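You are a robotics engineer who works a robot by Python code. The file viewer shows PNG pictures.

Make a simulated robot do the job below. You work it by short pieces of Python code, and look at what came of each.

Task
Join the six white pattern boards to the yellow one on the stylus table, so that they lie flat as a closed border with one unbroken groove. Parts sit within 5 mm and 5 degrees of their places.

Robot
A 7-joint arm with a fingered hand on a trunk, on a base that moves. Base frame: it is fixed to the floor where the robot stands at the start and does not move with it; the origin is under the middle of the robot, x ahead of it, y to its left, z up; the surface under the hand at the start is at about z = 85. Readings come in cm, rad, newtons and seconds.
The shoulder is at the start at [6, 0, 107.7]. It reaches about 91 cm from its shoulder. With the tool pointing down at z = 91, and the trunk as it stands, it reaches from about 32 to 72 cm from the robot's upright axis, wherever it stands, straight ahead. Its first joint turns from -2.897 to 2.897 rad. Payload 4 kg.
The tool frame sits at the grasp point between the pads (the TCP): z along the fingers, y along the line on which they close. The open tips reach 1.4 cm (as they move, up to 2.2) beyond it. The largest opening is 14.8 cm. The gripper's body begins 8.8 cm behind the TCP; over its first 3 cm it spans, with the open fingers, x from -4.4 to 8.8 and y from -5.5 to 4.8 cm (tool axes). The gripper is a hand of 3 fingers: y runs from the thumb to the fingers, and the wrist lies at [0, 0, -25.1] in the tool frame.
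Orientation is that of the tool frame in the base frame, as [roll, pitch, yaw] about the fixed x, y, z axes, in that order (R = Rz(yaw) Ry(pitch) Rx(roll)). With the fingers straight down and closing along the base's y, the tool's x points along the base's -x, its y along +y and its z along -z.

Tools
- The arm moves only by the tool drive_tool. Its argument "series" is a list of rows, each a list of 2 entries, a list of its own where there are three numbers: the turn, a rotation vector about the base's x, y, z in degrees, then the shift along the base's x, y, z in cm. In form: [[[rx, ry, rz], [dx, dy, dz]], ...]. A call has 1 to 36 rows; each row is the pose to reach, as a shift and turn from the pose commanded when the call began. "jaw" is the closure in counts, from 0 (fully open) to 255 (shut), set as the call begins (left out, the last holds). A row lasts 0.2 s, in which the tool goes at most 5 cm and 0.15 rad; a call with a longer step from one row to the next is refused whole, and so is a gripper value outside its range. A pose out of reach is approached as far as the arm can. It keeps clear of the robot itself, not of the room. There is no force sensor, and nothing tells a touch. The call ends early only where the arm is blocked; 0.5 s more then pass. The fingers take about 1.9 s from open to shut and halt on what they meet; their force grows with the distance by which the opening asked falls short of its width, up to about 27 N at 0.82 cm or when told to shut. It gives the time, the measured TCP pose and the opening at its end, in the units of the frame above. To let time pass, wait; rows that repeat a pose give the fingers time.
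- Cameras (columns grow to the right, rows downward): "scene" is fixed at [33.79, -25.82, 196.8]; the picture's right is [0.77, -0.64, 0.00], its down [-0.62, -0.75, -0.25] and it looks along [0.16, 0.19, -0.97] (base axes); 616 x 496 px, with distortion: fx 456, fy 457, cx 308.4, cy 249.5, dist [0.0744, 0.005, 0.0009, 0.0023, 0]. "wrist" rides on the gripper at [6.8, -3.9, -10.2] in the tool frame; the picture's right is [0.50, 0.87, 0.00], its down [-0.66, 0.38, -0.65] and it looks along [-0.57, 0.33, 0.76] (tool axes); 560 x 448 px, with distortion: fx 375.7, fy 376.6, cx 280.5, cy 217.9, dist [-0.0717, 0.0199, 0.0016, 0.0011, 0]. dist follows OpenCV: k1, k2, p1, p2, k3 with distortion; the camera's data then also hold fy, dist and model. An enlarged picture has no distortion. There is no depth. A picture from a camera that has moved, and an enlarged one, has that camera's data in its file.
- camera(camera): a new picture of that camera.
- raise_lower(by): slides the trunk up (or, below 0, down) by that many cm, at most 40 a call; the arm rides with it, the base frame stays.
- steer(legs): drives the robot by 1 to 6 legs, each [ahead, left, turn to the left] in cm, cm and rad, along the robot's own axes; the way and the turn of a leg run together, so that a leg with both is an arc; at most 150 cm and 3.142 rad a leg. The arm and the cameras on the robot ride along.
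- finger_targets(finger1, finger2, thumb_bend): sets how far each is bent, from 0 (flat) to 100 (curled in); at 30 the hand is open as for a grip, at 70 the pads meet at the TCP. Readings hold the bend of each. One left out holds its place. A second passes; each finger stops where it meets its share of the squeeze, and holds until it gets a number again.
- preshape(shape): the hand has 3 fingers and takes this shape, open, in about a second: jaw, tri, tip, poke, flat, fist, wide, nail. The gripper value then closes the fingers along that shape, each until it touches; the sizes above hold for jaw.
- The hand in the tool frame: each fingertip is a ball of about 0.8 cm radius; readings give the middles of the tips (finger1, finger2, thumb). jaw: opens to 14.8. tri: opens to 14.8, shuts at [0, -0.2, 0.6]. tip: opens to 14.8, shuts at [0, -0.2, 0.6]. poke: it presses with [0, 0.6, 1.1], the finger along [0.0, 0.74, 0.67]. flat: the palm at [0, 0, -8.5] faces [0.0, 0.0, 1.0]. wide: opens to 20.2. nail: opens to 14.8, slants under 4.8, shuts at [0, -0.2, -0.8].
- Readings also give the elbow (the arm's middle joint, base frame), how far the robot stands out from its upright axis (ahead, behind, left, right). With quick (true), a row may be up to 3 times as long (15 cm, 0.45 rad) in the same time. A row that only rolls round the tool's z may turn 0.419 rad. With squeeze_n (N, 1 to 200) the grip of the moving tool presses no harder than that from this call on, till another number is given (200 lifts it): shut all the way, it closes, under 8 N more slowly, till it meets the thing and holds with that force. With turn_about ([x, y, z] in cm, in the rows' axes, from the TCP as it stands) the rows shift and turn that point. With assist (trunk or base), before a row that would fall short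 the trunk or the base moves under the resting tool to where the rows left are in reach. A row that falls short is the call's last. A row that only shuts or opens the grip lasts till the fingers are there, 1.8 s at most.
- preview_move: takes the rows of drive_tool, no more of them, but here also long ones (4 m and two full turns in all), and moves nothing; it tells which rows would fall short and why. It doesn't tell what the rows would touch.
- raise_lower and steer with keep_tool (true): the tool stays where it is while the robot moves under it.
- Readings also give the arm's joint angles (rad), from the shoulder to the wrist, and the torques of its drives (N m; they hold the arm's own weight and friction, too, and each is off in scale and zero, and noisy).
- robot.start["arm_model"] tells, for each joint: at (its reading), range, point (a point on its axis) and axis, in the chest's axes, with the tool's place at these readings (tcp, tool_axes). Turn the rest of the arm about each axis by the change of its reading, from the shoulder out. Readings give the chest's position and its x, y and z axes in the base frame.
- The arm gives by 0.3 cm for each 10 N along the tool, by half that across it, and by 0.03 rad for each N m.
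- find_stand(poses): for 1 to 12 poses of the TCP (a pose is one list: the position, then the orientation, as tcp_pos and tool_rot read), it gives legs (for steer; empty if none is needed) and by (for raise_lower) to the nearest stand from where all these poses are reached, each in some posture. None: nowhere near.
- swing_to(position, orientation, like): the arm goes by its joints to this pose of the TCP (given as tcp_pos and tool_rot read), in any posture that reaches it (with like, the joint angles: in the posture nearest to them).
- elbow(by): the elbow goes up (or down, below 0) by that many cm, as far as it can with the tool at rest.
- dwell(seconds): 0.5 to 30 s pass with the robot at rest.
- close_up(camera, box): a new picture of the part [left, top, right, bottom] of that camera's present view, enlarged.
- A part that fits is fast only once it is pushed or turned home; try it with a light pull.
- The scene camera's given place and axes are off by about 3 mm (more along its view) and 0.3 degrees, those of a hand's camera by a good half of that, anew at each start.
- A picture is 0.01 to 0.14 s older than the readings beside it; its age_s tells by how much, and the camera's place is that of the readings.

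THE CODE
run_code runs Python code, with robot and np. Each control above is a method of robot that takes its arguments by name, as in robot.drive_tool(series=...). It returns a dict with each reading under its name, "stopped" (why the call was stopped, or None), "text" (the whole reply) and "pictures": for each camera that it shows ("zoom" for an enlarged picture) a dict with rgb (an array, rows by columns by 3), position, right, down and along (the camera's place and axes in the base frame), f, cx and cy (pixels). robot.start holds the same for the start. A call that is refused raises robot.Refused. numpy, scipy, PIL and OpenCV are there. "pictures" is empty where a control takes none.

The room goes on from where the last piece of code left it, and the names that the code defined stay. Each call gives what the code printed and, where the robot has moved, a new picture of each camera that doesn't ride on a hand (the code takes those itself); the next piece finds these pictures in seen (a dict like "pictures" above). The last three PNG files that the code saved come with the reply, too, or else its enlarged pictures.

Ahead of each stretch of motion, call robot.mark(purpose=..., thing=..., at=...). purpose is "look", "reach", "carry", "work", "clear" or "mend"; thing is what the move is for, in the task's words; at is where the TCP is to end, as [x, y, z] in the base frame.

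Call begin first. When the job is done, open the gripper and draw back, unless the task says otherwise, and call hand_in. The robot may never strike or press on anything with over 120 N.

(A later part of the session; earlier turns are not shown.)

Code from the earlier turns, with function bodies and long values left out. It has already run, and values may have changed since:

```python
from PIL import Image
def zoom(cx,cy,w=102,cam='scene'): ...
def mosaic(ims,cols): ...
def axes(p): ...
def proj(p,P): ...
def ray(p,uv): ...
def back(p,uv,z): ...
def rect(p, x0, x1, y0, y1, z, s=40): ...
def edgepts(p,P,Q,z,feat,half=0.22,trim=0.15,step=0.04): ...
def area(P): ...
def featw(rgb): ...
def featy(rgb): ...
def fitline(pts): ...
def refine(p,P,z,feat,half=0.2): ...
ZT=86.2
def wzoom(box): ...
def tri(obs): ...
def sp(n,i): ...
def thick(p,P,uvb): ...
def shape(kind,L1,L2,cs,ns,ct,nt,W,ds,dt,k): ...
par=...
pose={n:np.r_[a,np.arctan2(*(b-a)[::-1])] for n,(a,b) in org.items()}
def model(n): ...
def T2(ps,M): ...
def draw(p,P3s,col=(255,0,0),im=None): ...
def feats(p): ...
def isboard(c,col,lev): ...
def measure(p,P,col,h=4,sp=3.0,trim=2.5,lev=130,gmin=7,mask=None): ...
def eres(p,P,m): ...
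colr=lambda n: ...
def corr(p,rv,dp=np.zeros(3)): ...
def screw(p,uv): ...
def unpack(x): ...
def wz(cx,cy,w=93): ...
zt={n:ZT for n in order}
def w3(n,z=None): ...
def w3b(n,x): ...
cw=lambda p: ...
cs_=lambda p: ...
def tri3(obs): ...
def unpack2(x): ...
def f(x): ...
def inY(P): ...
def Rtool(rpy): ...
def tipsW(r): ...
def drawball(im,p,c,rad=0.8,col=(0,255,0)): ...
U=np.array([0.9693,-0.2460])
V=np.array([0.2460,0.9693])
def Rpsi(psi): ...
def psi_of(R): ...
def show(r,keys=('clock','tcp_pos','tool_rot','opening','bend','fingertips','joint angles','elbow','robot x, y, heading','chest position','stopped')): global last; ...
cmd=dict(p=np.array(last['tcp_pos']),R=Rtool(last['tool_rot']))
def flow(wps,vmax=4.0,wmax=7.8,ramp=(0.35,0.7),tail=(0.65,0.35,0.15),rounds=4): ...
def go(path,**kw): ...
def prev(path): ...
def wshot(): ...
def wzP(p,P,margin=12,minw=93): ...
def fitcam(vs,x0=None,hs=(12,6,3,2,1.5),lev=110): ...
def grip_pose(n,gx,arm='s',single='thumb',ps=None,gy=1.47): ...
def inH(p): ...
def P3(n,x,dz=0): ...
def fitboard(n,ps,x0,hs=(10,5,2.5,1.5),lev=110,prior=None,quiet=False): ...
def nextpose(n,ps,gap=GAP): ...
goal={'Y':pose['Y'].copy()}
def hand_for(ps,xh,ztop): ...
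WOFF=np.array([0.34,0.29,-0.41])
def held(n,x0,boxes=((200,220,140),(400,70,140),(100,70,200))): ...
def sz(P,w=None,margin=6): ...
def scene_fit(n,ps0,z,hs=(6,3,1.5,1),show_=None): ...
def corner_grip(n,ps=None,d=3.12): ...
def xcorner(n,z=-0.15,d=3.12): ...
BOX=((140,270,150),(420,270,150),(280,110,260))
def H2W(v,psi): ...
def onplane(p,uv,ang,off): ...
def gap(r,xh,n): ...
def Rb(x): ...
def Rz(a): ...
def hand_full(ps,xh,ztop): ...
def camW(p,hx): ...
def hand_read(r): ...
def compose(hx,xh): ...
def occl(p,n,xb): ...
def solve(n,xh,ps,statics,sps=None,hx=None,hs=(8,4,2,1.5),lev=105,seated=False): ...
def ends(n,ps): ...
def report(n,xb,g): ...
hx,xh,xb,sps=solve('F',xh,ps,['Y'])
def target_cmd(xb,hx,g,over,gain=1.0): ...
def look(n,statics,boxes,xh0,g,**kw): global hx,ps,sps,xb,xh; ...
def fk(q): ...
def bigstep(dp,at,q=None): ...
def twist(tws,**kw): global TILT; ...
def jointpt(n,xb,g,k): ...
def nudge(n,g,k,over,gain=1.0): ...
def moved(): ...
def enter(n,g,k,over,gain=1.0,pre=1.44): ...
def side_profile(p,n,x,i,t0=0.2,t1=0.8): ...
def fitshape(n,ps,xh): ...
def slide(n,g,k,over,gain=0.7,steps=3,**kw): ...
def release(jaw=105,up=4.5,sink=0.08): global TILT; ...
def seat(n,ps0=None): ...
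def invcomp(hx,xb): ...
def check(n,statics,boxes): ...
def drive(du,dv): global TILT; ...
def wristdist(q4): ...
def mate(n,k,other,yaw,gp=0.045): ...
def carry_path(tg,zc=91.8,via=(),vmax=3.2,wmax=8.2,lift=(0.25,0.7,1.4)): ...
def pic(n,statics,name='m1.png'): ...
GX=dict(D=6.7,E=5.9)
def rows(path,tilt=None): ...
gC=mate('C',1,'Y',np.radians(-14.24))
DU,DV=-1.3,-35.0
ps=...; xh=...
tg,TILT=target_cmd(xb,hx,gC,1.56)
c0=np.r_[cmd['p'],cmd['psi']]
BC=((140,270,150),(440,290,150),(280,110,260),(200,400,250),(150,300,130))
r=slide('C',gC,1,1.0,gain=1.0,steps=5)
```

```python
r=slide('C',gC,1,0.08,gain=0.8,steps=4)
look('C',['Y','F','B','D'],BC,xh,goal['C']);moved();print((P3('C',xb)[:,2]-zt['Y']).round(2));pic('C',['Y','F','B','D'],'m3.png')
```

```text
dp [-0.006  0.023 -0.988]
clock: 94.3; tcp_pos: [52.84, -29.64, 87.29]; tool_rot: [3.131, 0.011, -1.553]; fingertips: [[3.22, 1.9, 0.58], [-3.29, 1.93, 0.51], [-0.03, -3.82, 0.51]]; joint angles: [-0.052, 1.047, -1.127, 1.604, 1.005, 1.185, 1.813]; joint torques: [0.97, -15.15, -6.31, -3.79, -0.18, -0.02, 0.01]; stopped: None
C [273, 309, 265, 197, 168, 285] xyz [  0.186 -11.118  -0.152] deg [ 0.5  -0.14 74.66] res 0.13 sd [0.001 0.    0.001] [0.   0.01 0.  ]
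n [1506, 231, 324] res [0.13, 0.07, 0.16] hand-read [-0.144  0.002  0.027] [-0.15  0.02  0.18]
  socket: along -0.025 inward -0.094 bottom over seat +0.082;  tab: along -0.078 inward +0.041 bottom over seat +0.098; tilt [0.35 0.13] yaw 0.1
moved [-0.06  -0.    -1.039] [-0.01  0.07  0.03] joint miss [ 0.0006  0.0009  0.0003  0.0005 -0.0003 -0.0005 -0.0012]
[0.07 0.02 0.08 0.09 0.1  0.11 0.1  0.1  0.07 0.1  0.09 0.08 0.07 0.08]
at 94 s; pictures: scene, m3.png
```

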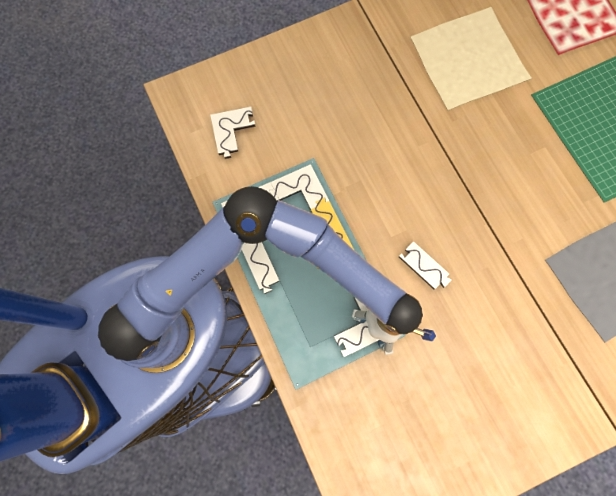

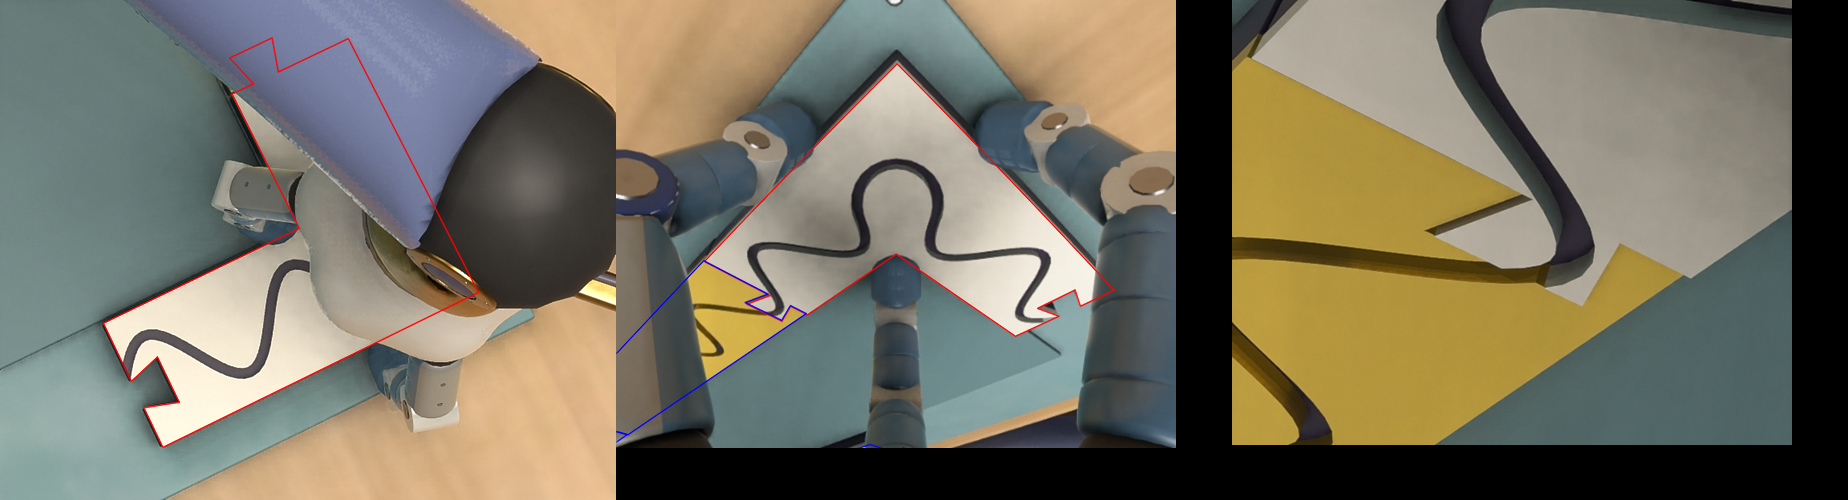

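```python
r=release(jaw=100,sink=0.04)
p,xs=seat('C',xb[[0,1,5]])
check('C',['Y','F','B','D'],((160,200,110),(420,230,110),(280,100,240),(130,280,170)))
pose['C']=np.r_[xb[:2],xb[5]]
pC=p
xs,p=scene_fit('A',pose['A'],ZT);pose['A']=xs[[0,1,5]].copy()
c,psi=corner_grip('A');c=c-WOFF[:2]+[0.1,-0.1];print(c,psi)
TILT=np.eye(3)
path=flow([[c[0],c[1]-3,91.8,psi-3],[c[0],c[1],89.5,psi],[c[0],c[1],86.68,psi]],vmax=4,wmax=8.2,tail=(0.7,0.45,0.25,0.1));print(path.round(1)[-6:]);prev(path)
Image.fromarray(mosaic([pC['rgb'],ps[0]['rgb'],ps[1]['rgb']],3)).save('m1.png')
```

```text
clock: 97.4; tcp_pos: [52.81, -29.72, 91.81]; tool_rot: [3.131, 0.009, -1.553]; opening: 8.93; bend: [46.0, 46.0, 46.0]; fingertips: [[4.59, 2.61, 0.6], [-4.51, 2.61, 0.69], [0.01, -5.37, 0.6]]; joint angles: [-0.072, 0.979, -1.176, 1.576, 0.935, 1.255, 1.85]; elbow: [41.37, -0.65, 125.28]; robot x, y, heading: [6.13, 0.66, -0.002]; chest position: [6.15, 0.36, 107.6]; stopped: None
err [-0.04  0.01  0.04] [-0.06 -0.03 -0.2 ]
C [250] xyz [ 41.936 -29.867  86.802] deg [ -0.     0.   -14.11] res 0.07 sd [0.002 0.002 0.   ] [0.   0.   0.02]
  socket: along +0.016 inward -0.196 bottom over seat -0.000;  tab: along -0.175 inward +0.005 bottom over seat -0.000; tilt [-0.  0.] yaw 0.13
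C [311, 298, 325, 299, 110] xyz [  0.351 -11.055  -4.72 ] deg [ 0.55 -0.43 74.73] res 0.13 sd [0.    0.    0.001] [0.01 0.01 0.  ]
n [1343, 250, 717] res [0.13, 0.09, 0.11] hand-read [-0.113  0.099 -0.005] [0.01 0.09 0.17]
  socket: along +0.009 inward -0.198 bottom over seat +0.007;  tab: along -0.171 inward +0.017 bottom over seat -0.013; tilt [0.09 0.15] yaw 0.16
top over Y [ 0.01 -0.03 -0.02 -0.02 -0.02 -0.01 -0.01 -0.01 -0.01  0.01  0.01  0.01  0.    0.01]
A [348] xyz [65.391 36.041 86.2  ] deg [ -0.     0.   153.48] res 0.04 sd [0.001 0.002 0.   ] [0.   0.   0.01]
[56.60736299 36.42800514] 78.4769161864711
[[56.4 30.2 91.3 66.1]
 [56.6 33.6 91.  74.2]
 [56.6 35.9 89.7 77.9]
 [56.6 36.4 88.1 78.5]
 [56.6 36.4 87.1 78.5]
 [56.6 36.4 86.7 78.5]]
25 every row is in reach
fingertips at the last pose, as now bent (base frame): [[60.0, 40.4, 86.0], [58.2, 31.5, 86.1], [51.4, 37.5, 86.0]]
at 97 s; pictures: scene, m1.png
```

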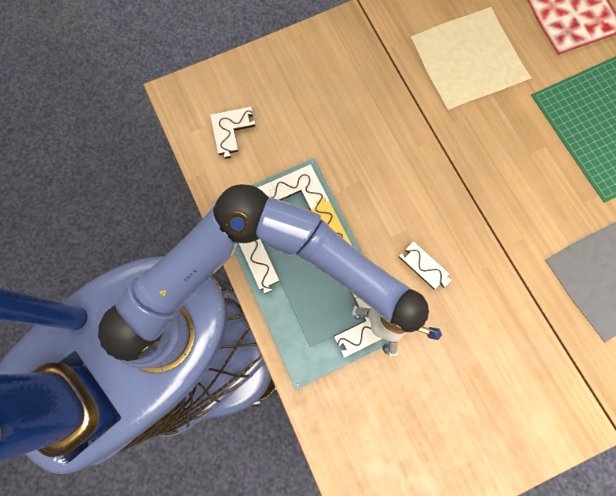

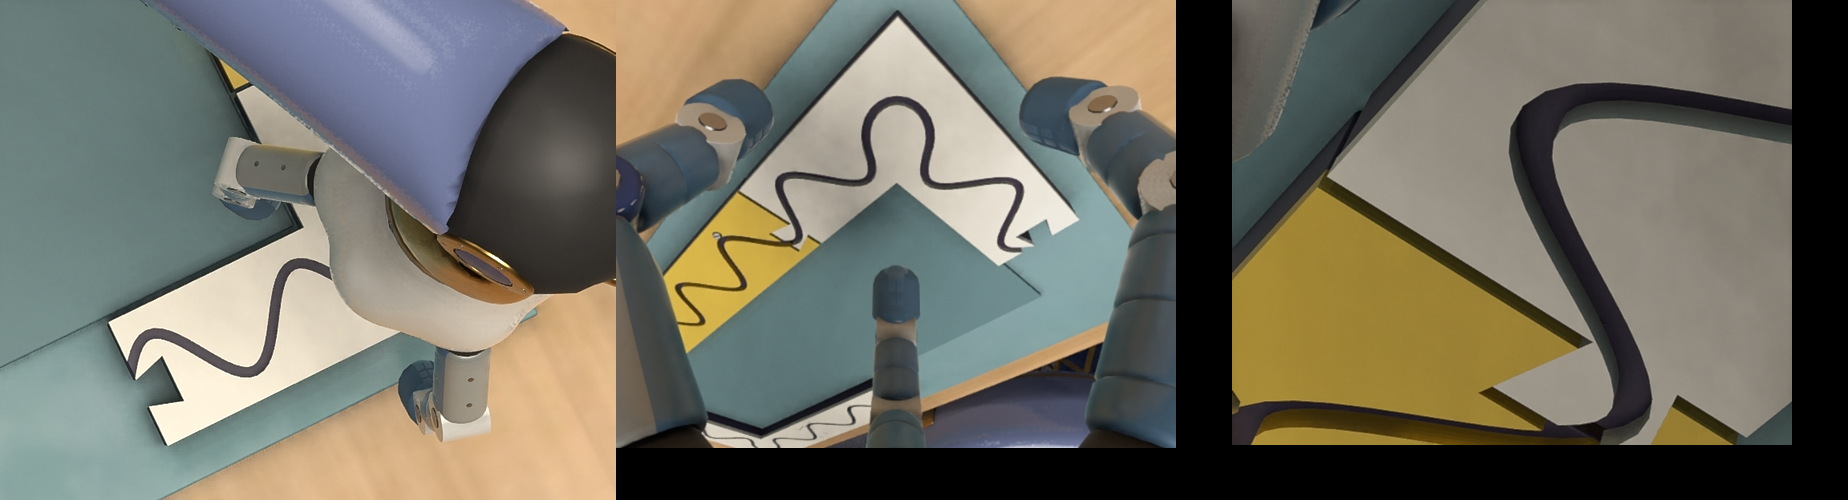

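```python
robot.mark(purpose='reach',thing='white corner pattern board',at=[round(c[0],2),round(c[1],2),86.7])
r=go(path)
xh,ps=held('A',xcorner('A',-0.05),BOX);print(xcorner('A'));gap(r,xh,'A')
xs,p=scene_fit('C',pose['C'],zt['Y'],hs=(4,2,1.5,1));pose['C']=xs[[0,1,5]].copy();report('C',xs,goal['C'])
Image.fromarray(mosaic([draw(inH(ps[0]),[P3('A',xh)]),p['rgb']],2)).save('w.png')
```

```text
clock: 102.9; tcp_pos: [56.46, 36.5, 86.63]; tool_rot: [3.14, 0.005, 1.359]; opening: 8.93; bend: [46.0, 46.0, 46.0]; fingertips: [[4.59, 2.61, 0.6], [-4.51, 2.61, 0.69], [0.01, -5.37, 0.6]]; joint angles: [-1.021, 0.958, -0.6, 1.279, 0.55, 1.07, 0.572]; elbow: [29.08, 23.96, 124.78]; robot x, y, heading: [6.13, 0.66, -0.002]; chest position: [6.22, 0.41, 107.64]; stopped: None
err [-0.15  0.07 -0.05] [-0.3  -0.03 -0.61]
A [344, 313, 314, 240] xyz [ 0.942 -8.518 -0.112] deg [ 0.07 -0.26 75.56] res 0.16 sd [0.001 0.    0.001] [0.01 0.01 0.  ]
[ 0.94534985 -8.52666064 -0.15        0.          0.          1.30899694]
  tip to edge, tip above top: [(2.06, -0.51), (1.53, -0.56), (2.11, -0.5)]
C [452] xyz [ 41.932 -29.865  86.802] deg [ -0.     0.   -14.13] res 0.07 sd [0.001 0.002 0.   ] [0.   0.   0.01]
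  socket: along +0.012 inward -0.195 bottom over seat -0.000;  tab: along -0.177 inward +0.007 bottom over seat -0.000; tilt [-0.  0.] yaw 0.11
at 103 s; pictures: scene, w.png
```

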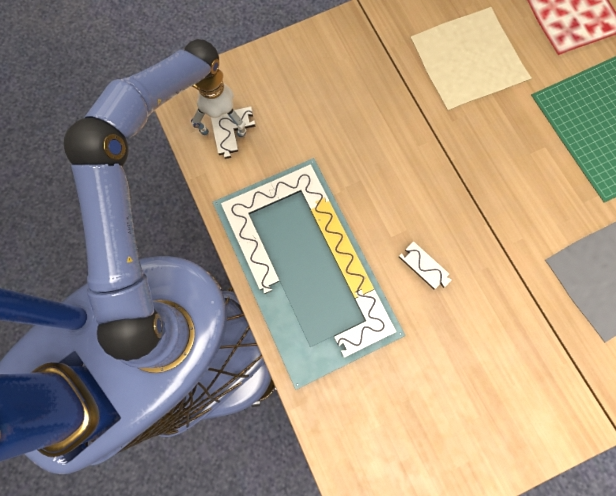

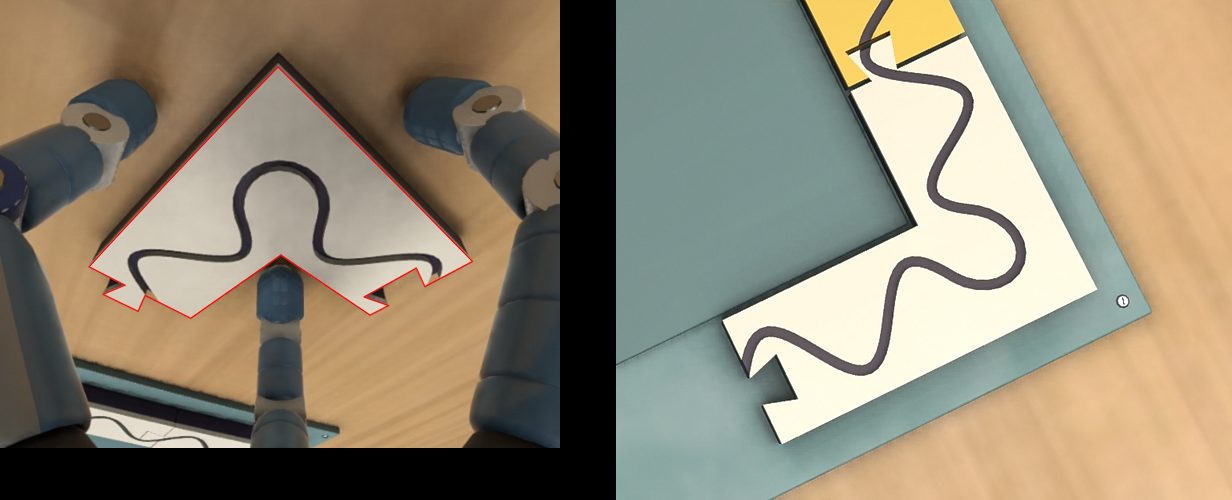

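```python
ctr=Rb(xh)@np.array([par['A'][0]-3.12,3.12,0])+xh[:3];d=H2W(ctr[:2]-[0.08,0.07],psi)*0.9;print(ctr,d)
q=np.r_[cmd['p'][:2]+d,cmd['p'][2]-0.04,psi]
r=go(np.array([q]*5),jaw=158,squeeze_n=8)
xh,ps=held('A',xcorner('A',-0.05)+[0.08,0.07,0,0,0,0],BOX);gap(r,xh,'A')
gA=mate('A',1,'C',np.radians(255.76))
tg,TILT=hand_full(gA,xh,88.6);tg[:2]+=[0.15,-0.15];print(tg)
path=carry_path(tg,zc=91.5,via=[[50,-2,91.5,psi+65]],vmax=3.8);print(path.round(1));prev(path)
Image.fromarray(draw(inH(ps[0]),[P3('A',xh)])).save('w2.png')
```

```text
[-0.08750764 -0.00139997 -0.10553419] [ 0.03284916 -0.16055501]
clock: 104.0; tcp_pos: [56.45, 36.33, 86.59]; tool_rot: [3.14, 0.005, 1.359]; opening: 6.24; bend: [54.0, 54.0, 53.0]; fingertips: [[3.29, 1.9, 0.51], [-3.23, 1.87, 0.46], [0.03, -3.84, 0.54]]; joint angles: [-1.019, 0.958, -0.599, 1.285, 0.55, 1.065, 0.567]; elbow: [28.99, 24.05, 124.76]; robot x, y, heading: [6.13, 0.66, -0.002]; chest position: [6.23, 0.41, 107.64]; stopped: None
err [-0.19  0.06 -0.05] [-0.3  -0.03 -0.61]
A [317, 318, 319, 171] xyz [ 1.102 -8.401  0.044] deg [ 0.07 -0.28 75.47] res 0.16 sd [0.001 0.    0.001] [0.01 0.01 0.  ]
  tip to edge, tip above top: [(0.49, -0.57), (0.61, -0.49), (0.47, -0.59)]
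[ 34.5094774  -25.11022269  88.96112756 180.28646576]
[[ 56.6  36.3  86.9  78.5]
 [ 56.6  36.3  87.3  78.5]
 [ 56.6  36.3  88.   78.5]
 [ 56.3  35.3  89.3  80.1]
 [ 55.7  32.7  90.6  84.4]
 [ 55.1  29.2  91.1  90.5]
 [ 54.4  25.5  91.3  96.7]
 [ 53.8  21.9  91.4 102.9]
 [ 53.3  18.2  91.5 109.1]
 [ 52.7  14.6  91.5 115.3]
 [ 52.   11.   91.5 121.4]
 [ 51.1   7.4  91.5 127.5]
 [ 50.2   3.8  91.5 133.5]
 [ 49.    0.3  91.5 139.4]
 [ 47.7  -3.2  91.5 145.2]
 [ 46.2  -6.5  91.5 150.8]
 [ 44.4  -9.8  91.5 156.2]
 [ 42.4 -12.9  91.5 161.3]
 [ 40.3 -15.9  91.5 166.2]
 [ 38.2 -19.   91.3 171.1]
 [ 36.2 -22.   91.  176. ]
 [ 35.  -24.   90.3 178.9]
 [ 34.6 -24.8  89.4 179.9]
 [ 34.5 -25.1  89.  180.3]]
24 every row is in reach
fingertips at the last pose, as now bent (base frame): [[31.1, -23.2, 88.4], [37.7, -23.2, 88.5], [34.4, -28.9, 88.4]]
at 104 s; pictures: scene, w2.png
```

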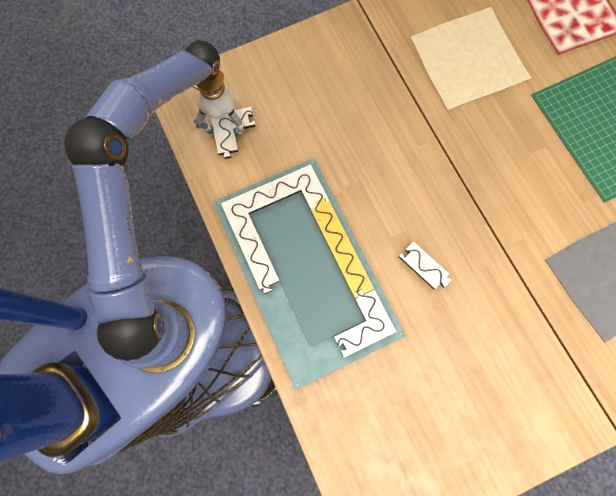

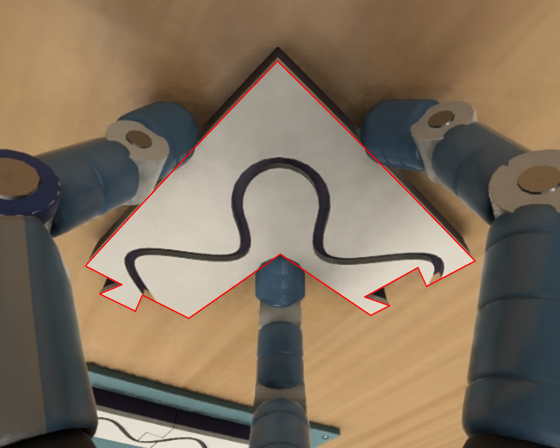

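```python
robot.mark(purpose='carry',thing='white corner pattern board',at=[round(tg[0],2),round(tg[1],2),87.2])
r=go(path)
BA=((140,270,150),(420,270,150),(280,110,260),(380,370,220),(150,320,160))
look('A',['C','D','Y','B','F'],BA,xh,gA);gap(r,xh,'A');pic('A',['C','D','Y','B','F'],'m2.png')
```

```text
clock: 109.1; tcp_pos: [34.42, -25.08, 88.89]; tool_rot: [3.139, 0.007, 3.14]; opening: 6.24; bend: [54.0, 54.0, 53.0]; fingertips: [[3.24, 1.88, 0.53], [-3.23, 1.87, 0.46], [0.03, -3.84, 0.54]]; joint angles: [0.363, 0.33, -0.557, 2.272, 0.318, 0.609, -2.728]; elbow: [24.31, -6.17, 138.36]; robot x, y, heading: [6.13, 0.66, -0.002]; chest position: [6.31, 0.41, 107.62]; stopped: None
err [-0.09  0.03 -0.07] [ 0.08 -0.12 -0.38]
A [267, 197, 320, 195, 129, 133] xyz [ 0.981 -8.431  0.092] deg [-0.09 -0.97 75.18] res 0.14 sd [0.001 0.    0.001] [0.01 0.01 0.  ]
n [1259, 188, 531] res [0.14, 0.05, 0.1] hand-read [-0.037  0.017 -0.043] [0.06 0.06 0.06]
  socket: along +0.048 inward +0.179 bottom over seat +1.711;  tab: along +0.090 inward -0.142 bottom over seat +1.589; tilt [0.3  0.61] yaw -0.61
  tip to edge, tip above top: [(0.51, -0.65), (0.53, -0.47), (0.51, -0.59)]
at 109 s; pictures: scene, m2.png
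```

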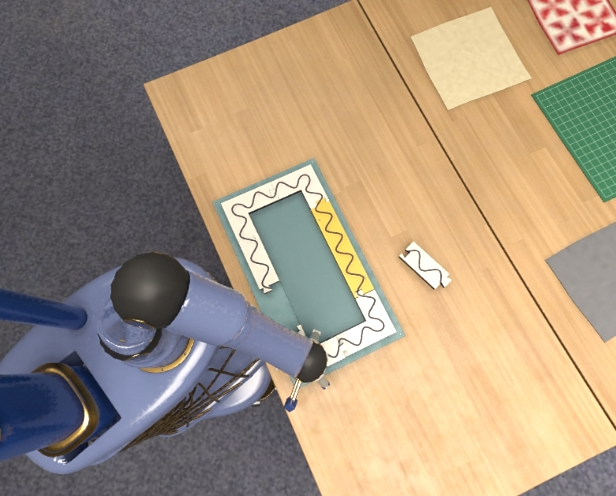

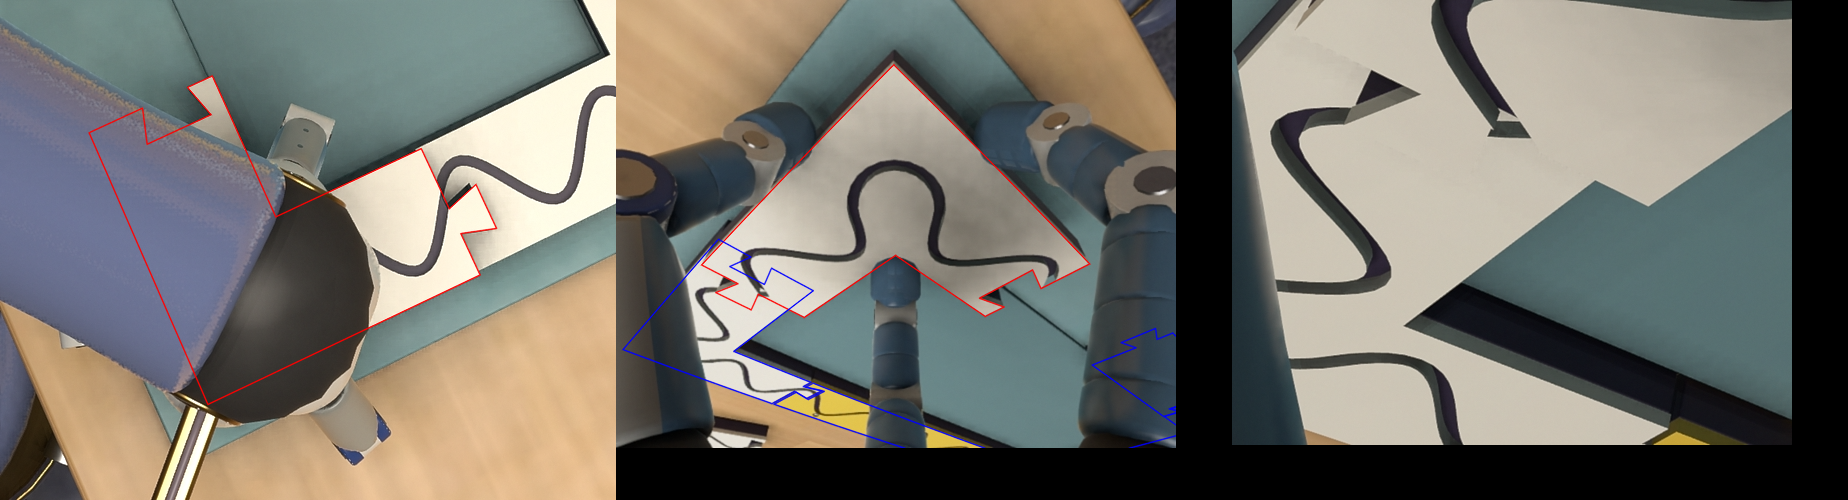

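```python
tg,TILT=target_cmd(xb,hx,gA,1.53);c0=np.r_[cmd['p'],cmd['psi']];print(tg-c0)
r=go(np.array([(c0+tg)/2,tg]))
look('A',['C','D','Y','B','F'],BA,xh,gA);pic('A',['C','D','Y','B','F'],'m3.png')
```

```text
[-0.10077402  0.0771092  -0.16571819  0.60898917]
clock: 109.8; tcp_pos: [34.33, -25.01, 88.75]; tool_rot: [-3.135, 0.015, -3.13]; opening: 6.24; bend: [54.0, 54.0, 53.0]; fingertips: [[3.24, 1.88, 0.53], [-3.23, 1.87, 0.46], [0.03, -3.84, 0.54]]; joint angles: [0.365, 0.321, -0.553, 2.29, 0.321, 0.585, -2.742]; elbow: [24.27, -6.18, 138.56]; robot x, y, heading: [6.13, 0.66, -0.002]; chest position: [6.31, 0.42, 107.62]; stopped: None
err [-0.08  0.02 -0.05] [-0.15  0.03 -0.24]
A [266, 201, 287, 187, 131, 137] xyz [ 0.982 -8.431  0.092] deg [-0.08 -0.97 75.18] res 0.13 sd [0.001 0.    0.001] [0.01 0.01 0.  ]
n [1219, 195, 542] res [0.15, 0.1, 0.13] hand-read [-0.02   0.02   0.009] [ 0.04  0.06 -0.05]
  socket: along +0.007 inward +0.021 bottom over seat +1.574;  tab: along +0.023 inward -0.005 bottom over seat +1.604; tilt [-0.29  0.18] yaw 0.01
at 110 s; pictures: scene, m3.png
```

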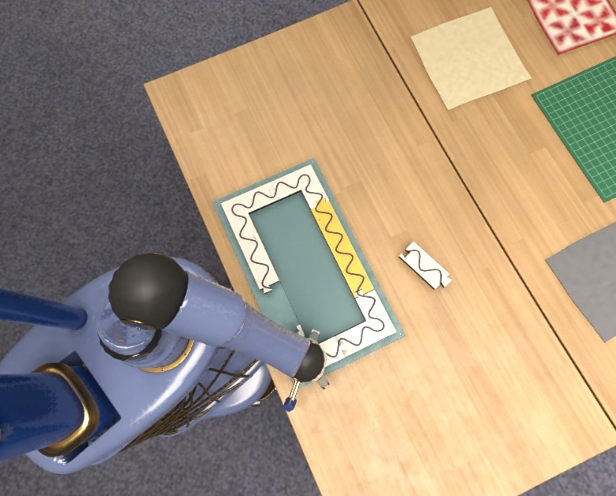

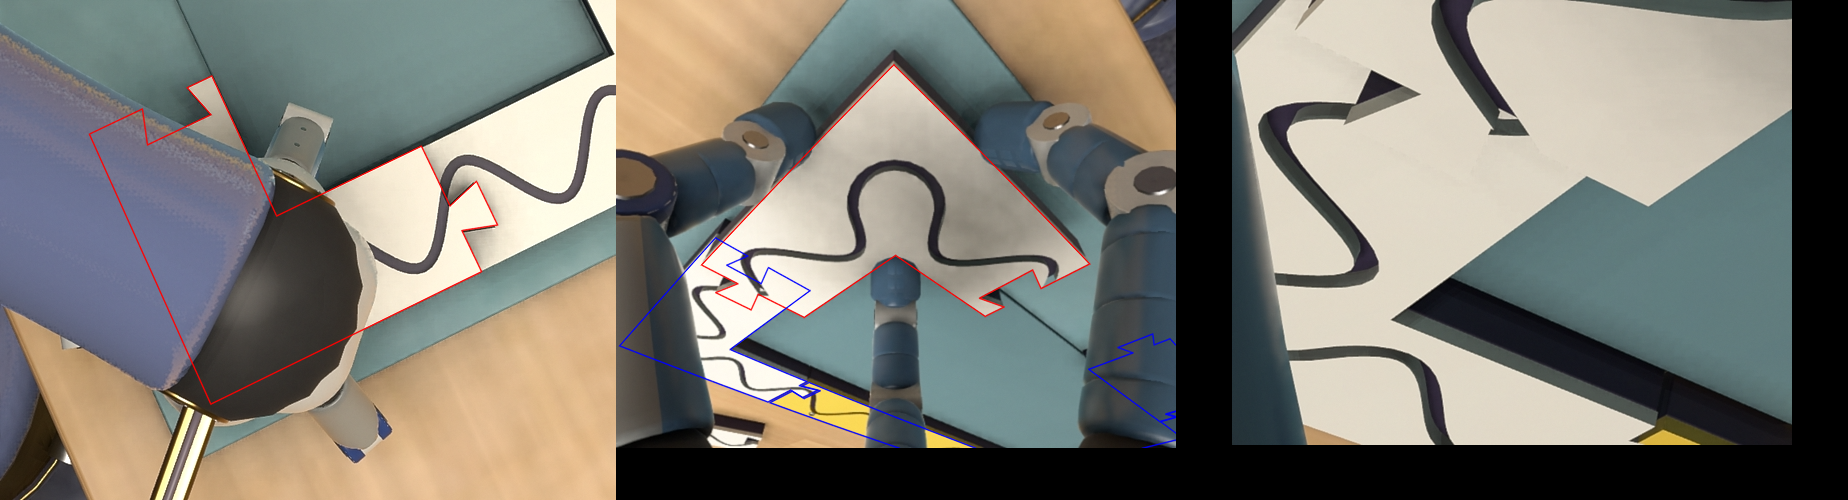

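```python
r=slide('A',gA,1,0.95,gain=0.9,steps=4)
look('A',['C','D','Y','B','F'],BA,xh,gA);moved();pic('A',['C','D','Y','B','F'],'m1.png')
gE=mate('E',0,'D',np.radians(255.76),0.045);gA2=nextpose('E',gE,0.045);report('A',xb,gA2)
```

```text
dp [-0.019  0.01  -0.654]
clock: 110.8; tcp_pos: [34.3, -25.01, 88.13]; tool_rot: [-3.135, 0.015, -3.132]; fingertips: [[3.24, 1.88, 0.53], [-3.23, 1.87, 0.46], [0.03, -3.84, 0.54]]; joint angles: [0.379, 0.339, -0.539, 2.293, 0.339, 0.567, -2.754]; joint torques: [0.32, -9.94, -1.29, -4.35, 0.05, -0.01, -0.01]; stopped: None
A [277, 237, 295, 201, 126, 164] xyz [ 0.99  -8.432  0.054] deg [ 0.07 -0.69 75.21] res 0.14 sd [0.001 0.    0.001] [0.01 0.01 0.  ]
n [1318, 194, 463] res [0.14, 0.07, 0.08] hand-read [ 0.036  0.021 -0.008] [ 0.02  0.06 -0.04]
  socket: along -0.000 inward +0.060 bottom over seat +0.914;  tab: along +0.052 inward -0.008 bottom over seat +1.005; tilt [-0.44 -0.11] yaw -0.06
moved [ 0.027  0.001 -0.637] [-0.02 -0.   -0.11] joint miss [-0.0014  0.0003 -0.0006 -0.0011 -0.0001  0.0006  0.003 ]
  socket: along +0.152 inward +0.044 bottom over seat +0.914;  tab: along +0.036 inward -0.161 bottom over seat +1.005; tilt [-0.44 -0.11] yaw -0.06
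at 111 s; pictures: scene, m1.png
```

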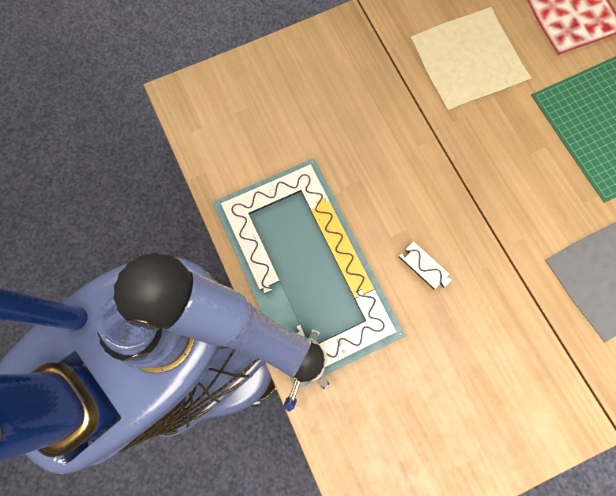

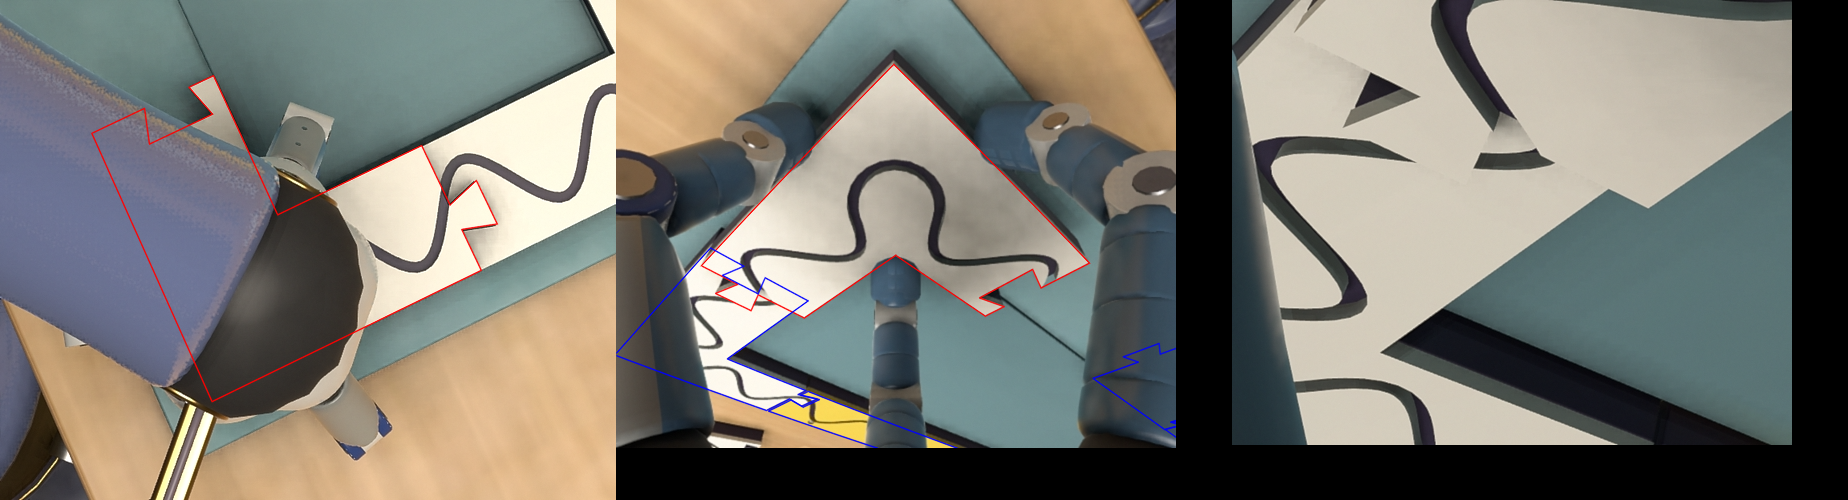

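```python
r=slide('A',gA2,0,0.42,gain=1.05,steps=3)
xs,p=scene_fit('C',pose['C'],zt['Y'],hs=(6,3,1.5,1));pose['C']=xs[[0,1,5]].copy();report('C',xs,goal['C'])
look('A',['C','D','Y','B','F'],BA,xh,gA2);moved();pic('A',['C','D','Y','B','F'],'m2.png')
```

```text
dp [-0.006  0.166 -0.494]
clock: 111.7; tcp_pos: [34.26, -24.93, 87.72]; tool_rot: [-3.136, 0.016, -3.135]; fingertips: [[3.24, 1.88, 0.53], [-3.23, 1.87, 0.46], [0.03, -3.84, 0.54]]; joint angles: [0.384, 0.347, -0.529, 2.3, 0.351, 0.552, -2.763]; joint torques: [0.37, -9.99, -1.21, -4.2, 0.03, -0.01, -0.01]; stopped: None
C [399] xyz [ 41.886 -29.746  86.802] deg [ -0.     0.   -14.52] res 0.07 sd [0.002 0.002 0.   ] [0.   0.   0.01]
  socket: along -0.047 inward -0.095 bottom over seat -0.000;  tab: along -0.141 inward +0.001 bottom over seat -0.000; tilt [-0.  0.] yaw -0.28
A [266, 225, 318, 187, 128, 156] xyz [ 0.97  -8.432  0.049] deg [ 0.08 -0.69 75.12] res 0.14 sd [0.001 0.    0.001] [0.01 0.01 0.  ]
n [1296, 194, 427] res [0.15, 0.06, 0.1] hand-read [ 0.054  0.116 -0.052] [-0.    0.15  0.13]
  socket: along -0.011 inward -0.005 bottom over seat +0.461;  tab: along -0.026 inward -0.011 bottom over seat +0.545; tilt [-0.43 -0.06] yaw -0.15
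moved [-0.022  0.175 -0.453] [0.03 0.03 0.01] joint miss [-0.0009 -0.001  -0.0011 -0.0003 -0.0017  0.002   0.0013]
at 112 s; pictures: scene, m2.png
```

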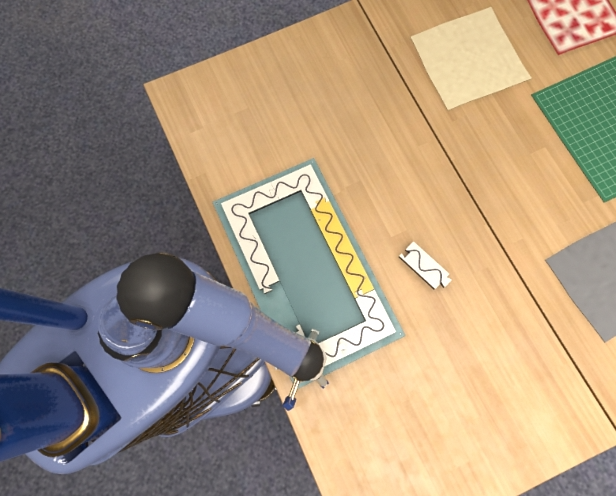

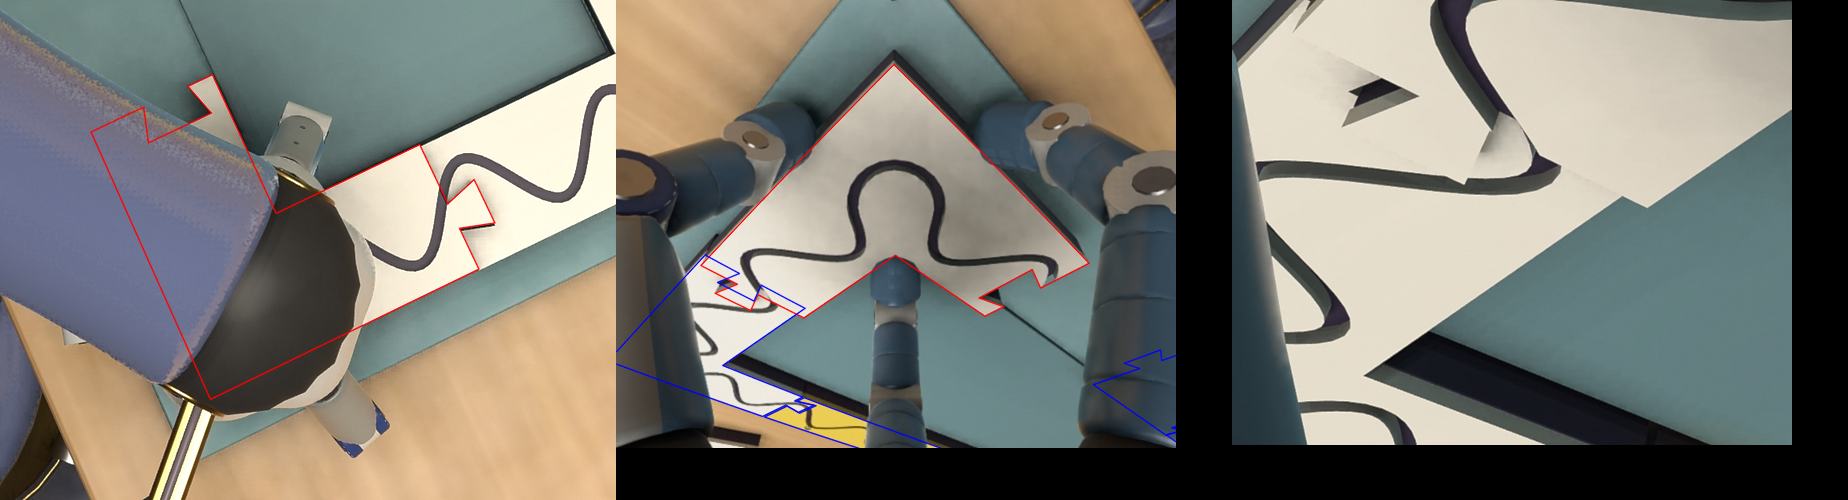

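```python
gA3=gA2.copy();gA3[:2]+=0.02*V+0.02*U
r=slide('A',gA3,0,-0.03,gain=1.0,steps=3)
look('A',['C','D','Y','B','F'],BA,xh,gA2);moved();print((P3('A',xb)[:,2]-zt['Y']).round(2));pic('A',['C','D','Y','B','F'],'m3.png')
```

```text
dp [ 0.026  0.003 -0.491]
clock: 112.5; tcp_pos: [34.41, -24.85, 87.24]; tool_rot: [-3.136, 0.017, -3.135]; fingertips: [[3.24, 1.88, 0.53], [-3.23, 1.87, 0.46], [0.03, -3.84, 0.54]]; joint angles: [0.394, 0.356, -0.518, 2.302, 0.363, 0.541, -2.775]; joint torques: [0.41, -8.28, -0.96, -3.79, -0.06, -0.1, -0.04]; stopped: None
A [266, 197, 296, 183, 130, 130] xyz [ 0.967 -8.433  0.057] deg [ 0.05 -0.6  75.05] res 0.14 sd [0.001 0.    0.001] [0.01 0.01 0.  ]
n [1222, 192, 395] res [0.15, 0.06, 0.09] hand-read [-0.071  0.05   0.093] [0.01 0.06 0.12]
  socket: along -0.030 inward +0.025 bottom over seat +0.142;  tab: along -0.008 inward -0.005 bottom over seat +0.244; tilt [-0.39 -0.29] yaw -0.23
moved [ 0.025  0.013 -0.335] [ 0.01 -0.14 -0.02] joint miss [-0.0006 -0.0054 -0.0017  0.0008 -0.0017  0.0027  0.0007]
[0.12 0.18 0.25 0.24 0.25 0.24 0.24 0.22 0.18 0.15 0.15 0.15 0.14 0.13]
at 113 s; pictures: scene, m3.png
```

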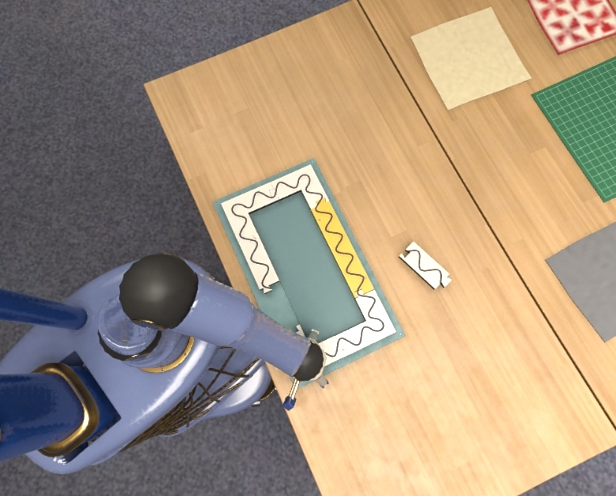

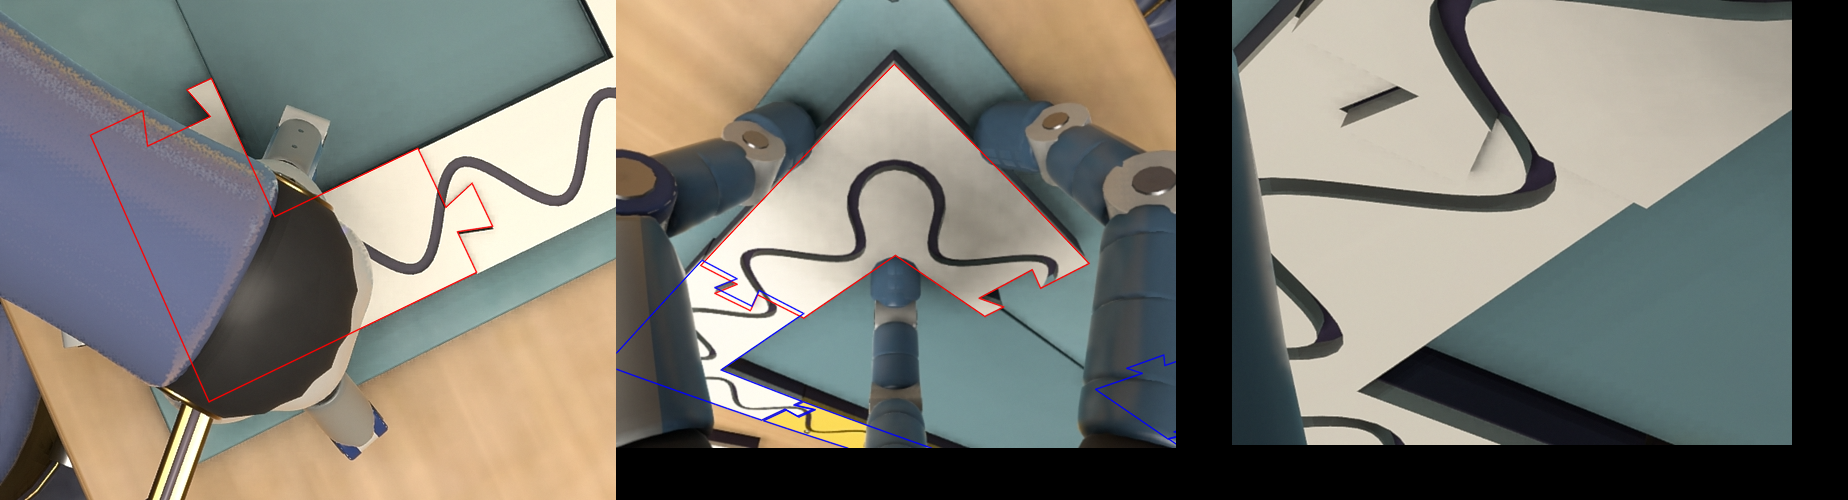

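```python
r=release(jaw=95,sink=-0.12)
p,xs=seat('A',xb[[0,1,5]])
check('A',['C','D','Y','B','F'],((160,200,110),(420,210,110),(280,100,240),(130,280,170),(400,300,200)))
report('A',xb,gA2)
xs,p2=scene_fit('C',pose['C'],zt['Y'],hs=(6,3,1.5,1));pose['C']=xs[[0,1,5]].copy();report('C',xs,goal['C'])
Image.fromarray(mosaic([p['rgb'],ps[0]['rgb'],ps[1]['rgb']],3)).save('m1.png')
```

```text
clock: 114.3; tcp_pos: [34.23, -24.63, 91.57]; tool_rot: [-3.133, 0.018, -3.133]; opening: 9.14; bend: [45.0, 45.0, 45.0]; fingertips: [[4.78, 2.74, 0.5], [-4.66, 2.69, 0.53], [-0.01, -5.42, 0.43]]; joint angles: [0.323, 0.236, -0.586, 2.276, 0.227, 0.665, -2.651]; elbow: [21.85, -5.06, 139.92]; robot x, y, heading: [6.13, 0.66, -0.002]; chest position: [6.29, 0.43, 107.62]; stopped: None
err [-0.18  0.22 -0.09] [-0.26 -0.14 -0.41]
A [188] xyz [ 33.579 -16.117  86.802] deg [   0.      0.   -104.46] res 0.08 sd [0.003 0.003 0.   ] [0.   0.   0.02]
  socket: along +0.050 inward -0.021 bottom over seat -0.000;  tab: along -0.053 inward -0.084 bottom over seat -0.000; tilt [0. 0.] yaw -0.22
A [299, 316, 209, 293, 121, 79] xyz [ 1.034 -8.364 -4.402] deg [-0.47 -0.98 75.11] res 0.16 sd [0.001 0.    0.001] [0.01 0.01 0.  ]
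n [1315, 191, 1188] res [0.15, 0.1, 0.12] hand-read [ 0.021 -0.103  0.098] [ 0.07 -0.06 -0.02]
  socket: along +0.051 inward -0.023 bottom over seat -0.020;  tab: along -0.051 inward -0.081 bottom over seat -0.015; tilt [ 0.03 -0.09] yaw -0.19
top over Y [-0.02 -0.03 -0.02 -0.02 -0.02 -0.01 -0.02 -0.01 -0.02 -0.02 -0.02 -0.02 -0.02 -0.02]
  socket: along +0.008 inward -0.036 bottom over seat -0.020;  tab: along -0.063 inward -0.038 bottom over seat -0.015; tilt [ 0.03 -0.09] yaw -0.19
C [450] xyz [ 41.896 -29.746  86.802] deg [ -0.     0.   -14.47] res 0.08 sd [0.002 0.002 0.   ] [0.   0.   0.01]
  socket: along -0.039 inward -0.092 bottom over seat -0.000;  tab: along -0.131 inward +0.000 bottom over seat -0.000; tilt [-0.  0.] yaw -0.23
at 114 s; pictures: scene, m1.png
```

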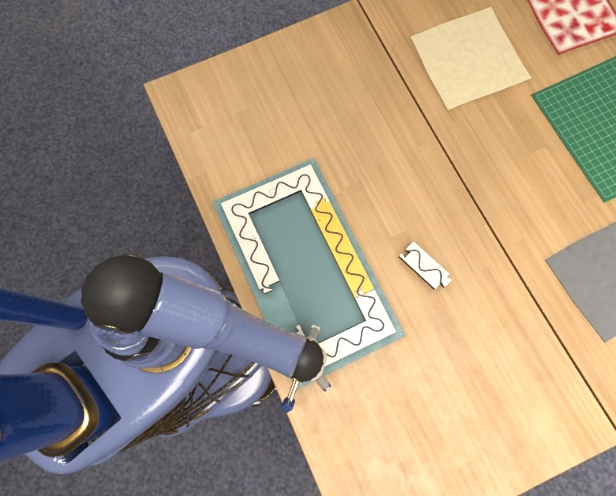

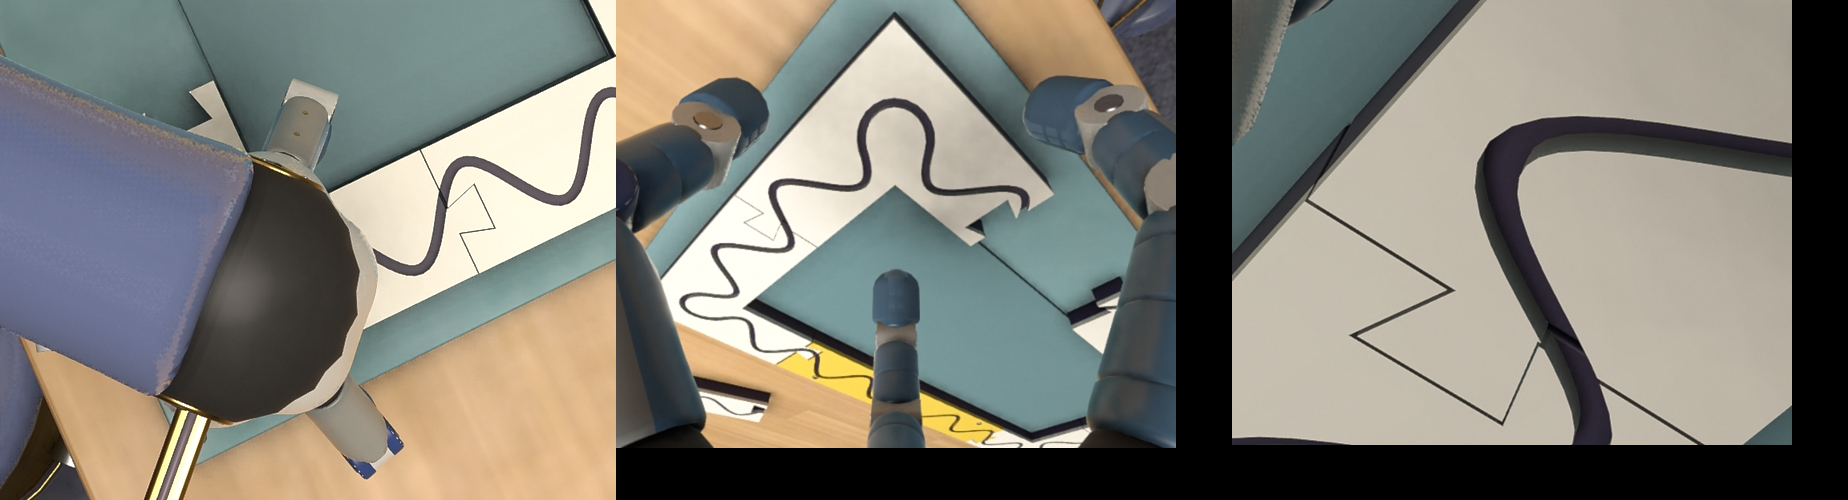

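```python
pose['A']=np.r_[xb[:2],xb[5]]
xs,p=scene_fit('E',pose['E'],ZT);pose['E']=xs[[0,1,5]].copy()
c=T2(pose['E'],[GX['E'],1.42])-WOFF[:2]+[0.1,-0.05];psi=np.degrees(pose['E'][2]);print(c,psi,cmd['psi'])
TILT=np.eye(3)
path=flow([[c[0],c[1],91.3,psi],[c[0],c[1],89.0,psi]],vmax=3,wmax=8.5,rounds=2,ramp=(0.5,),tail=(0.7,));print(len(path),path.round(1)[-5:])
prev(path)
if 'every row' in robot.preview_move(series=rows(path))['text']:
    robot.mark(purpose='reach',thing='white straight pattern board',at=[round(c[0],2),round(c[1],2),86.7])
    r=go(path)
    r=go(np.array([[c[0],c[1],z,psi] for z in (88.1,87.3,86.9,86.72)]))
    BS=((200,240,140),(420,70,120),(240,70,200))
    x0=np.array([-GX['E'],-1.42,-0.05,0,0,0]);xh,ps=held('E',x0,BS);gap(r,xh,'E')
    for n in 'DA':
        xs,p=scene_fit(n,pose[n],zt['Y'],hs=(4,2,1.5,1));report(n,xs,goal[n])
    Image.fromarray(mosaic([draw(inH(ps[0]),[P3('E',xh)]),p['rgb']],2)).save('w.png')
```

```text
E [314] xyz [ 68.555 -20.009  86.2  ] deg [  0.     0.   -84.38] res 0.08 sd [0.002 0.002 0.   ] [0.   0.   0.01]
[ 70.30638108 -26.08127677] -84.37835425389787 180.8954549229545
33 [[ 66.6 -26.   91.  -57.1]
 [ 67.8 -26.   90.9 -65.5]
 [ 68.9 -26.   90.7 -73.8]
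 [ 70.  -26.1  90.4 -82.2]
 [ 70.3 -26.1  89.  -84.4]]
33 every row is in reach
fingertips at the last pose, as now bent (base frame): [[68.0, -31.0, 88.5], [67.1, -21.6, 88.4], [75.6, -25.6, 88.5]]
clock: 121.4; tcp_pos: [70.28, -26.04, 88.94]; tool_rot: [-3.142, -0.003, -1.477]; opening: 9.14; bend: [45.0, 45.0, 45.0]; fingertips: [[4.78, 2.74, 0.5], [-4.66, 2.69, 0.53], [-0.01, -5.42, 0.43]]; joint angles: [0.091, 1.309, -1.148, 0.754, 1.082, 1.487, 2.283]; elbow: [44.6, -5.5, 115.0]; robot x, y, heading: [6.13, 0.66, -0.002]; chest position: [6.11, 0.45, 107.81]; stopped: None
err [-0.03  0.04 -0.06] [-0.17  0.01 -0.25]
clock: 122.6; tcp_pos: [70.37, -26.21, 86.6]; tool_rot: [3.141, -0.004, -1.478]; opening: 9.14; bend: [45.0, 45.0, 45.0]; fingertips: [[4.78, 2.74, 0.5], [-4.66, 2.69, 0.53], [-0.01, -5.42, 0.43]]; joint angles: [0.089, 1.342, -1.14, 0.766, 1.098, 1.45, 2.272]; elbow: [44.9, -5.79, 113.96]; robot x, y, heading: [6.13, 0.66, -0.002]; chest position: [6.12, 0.45, 107.81]; stopped: None
err [ 0.06 -0.13 -0.12] [-0.23  0.01 -0.3 ]
E [272, 140, 182, 158] xyz [-5.915 -1.426  0.005] deg [0.09 0.21 0.2 ] res 0.13 sd [0.    0.001 0.002] [0.03 0.01 0.01]
  tip to edge, tip above top: [(1.35, -0.46), (1.27, -0.53), (1.6, -0.42)]
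D [118] xyz [39.781  8.155 86.802] deg [  -0.      0.   -104.29] res 0.04 sd [0.01  0.002 0.   ] [0.   0.   0.05]
  socket: along +0.011 inward +0.022 bottom over seat +0.000;  tab: along +0.011 inward +0.011 bottom over seat +0.000; tilt [-0.  0.] yaw -0.05
A [421] xyz [ 33.575 -16.133  86.802] deg [   0.      0.   -104.37] res 0.07 sd [0.002 0.002 0.   ] [0.   0.   0.01]
  socket: along +0.060 inward -0.020 bottom over seat -0.000;  tab: along -0.039 inward -0.081 bottom over seat -0.000; tilt [0. 0.] yaw -0.13
at 123 s; pictures: scene, w.png
```

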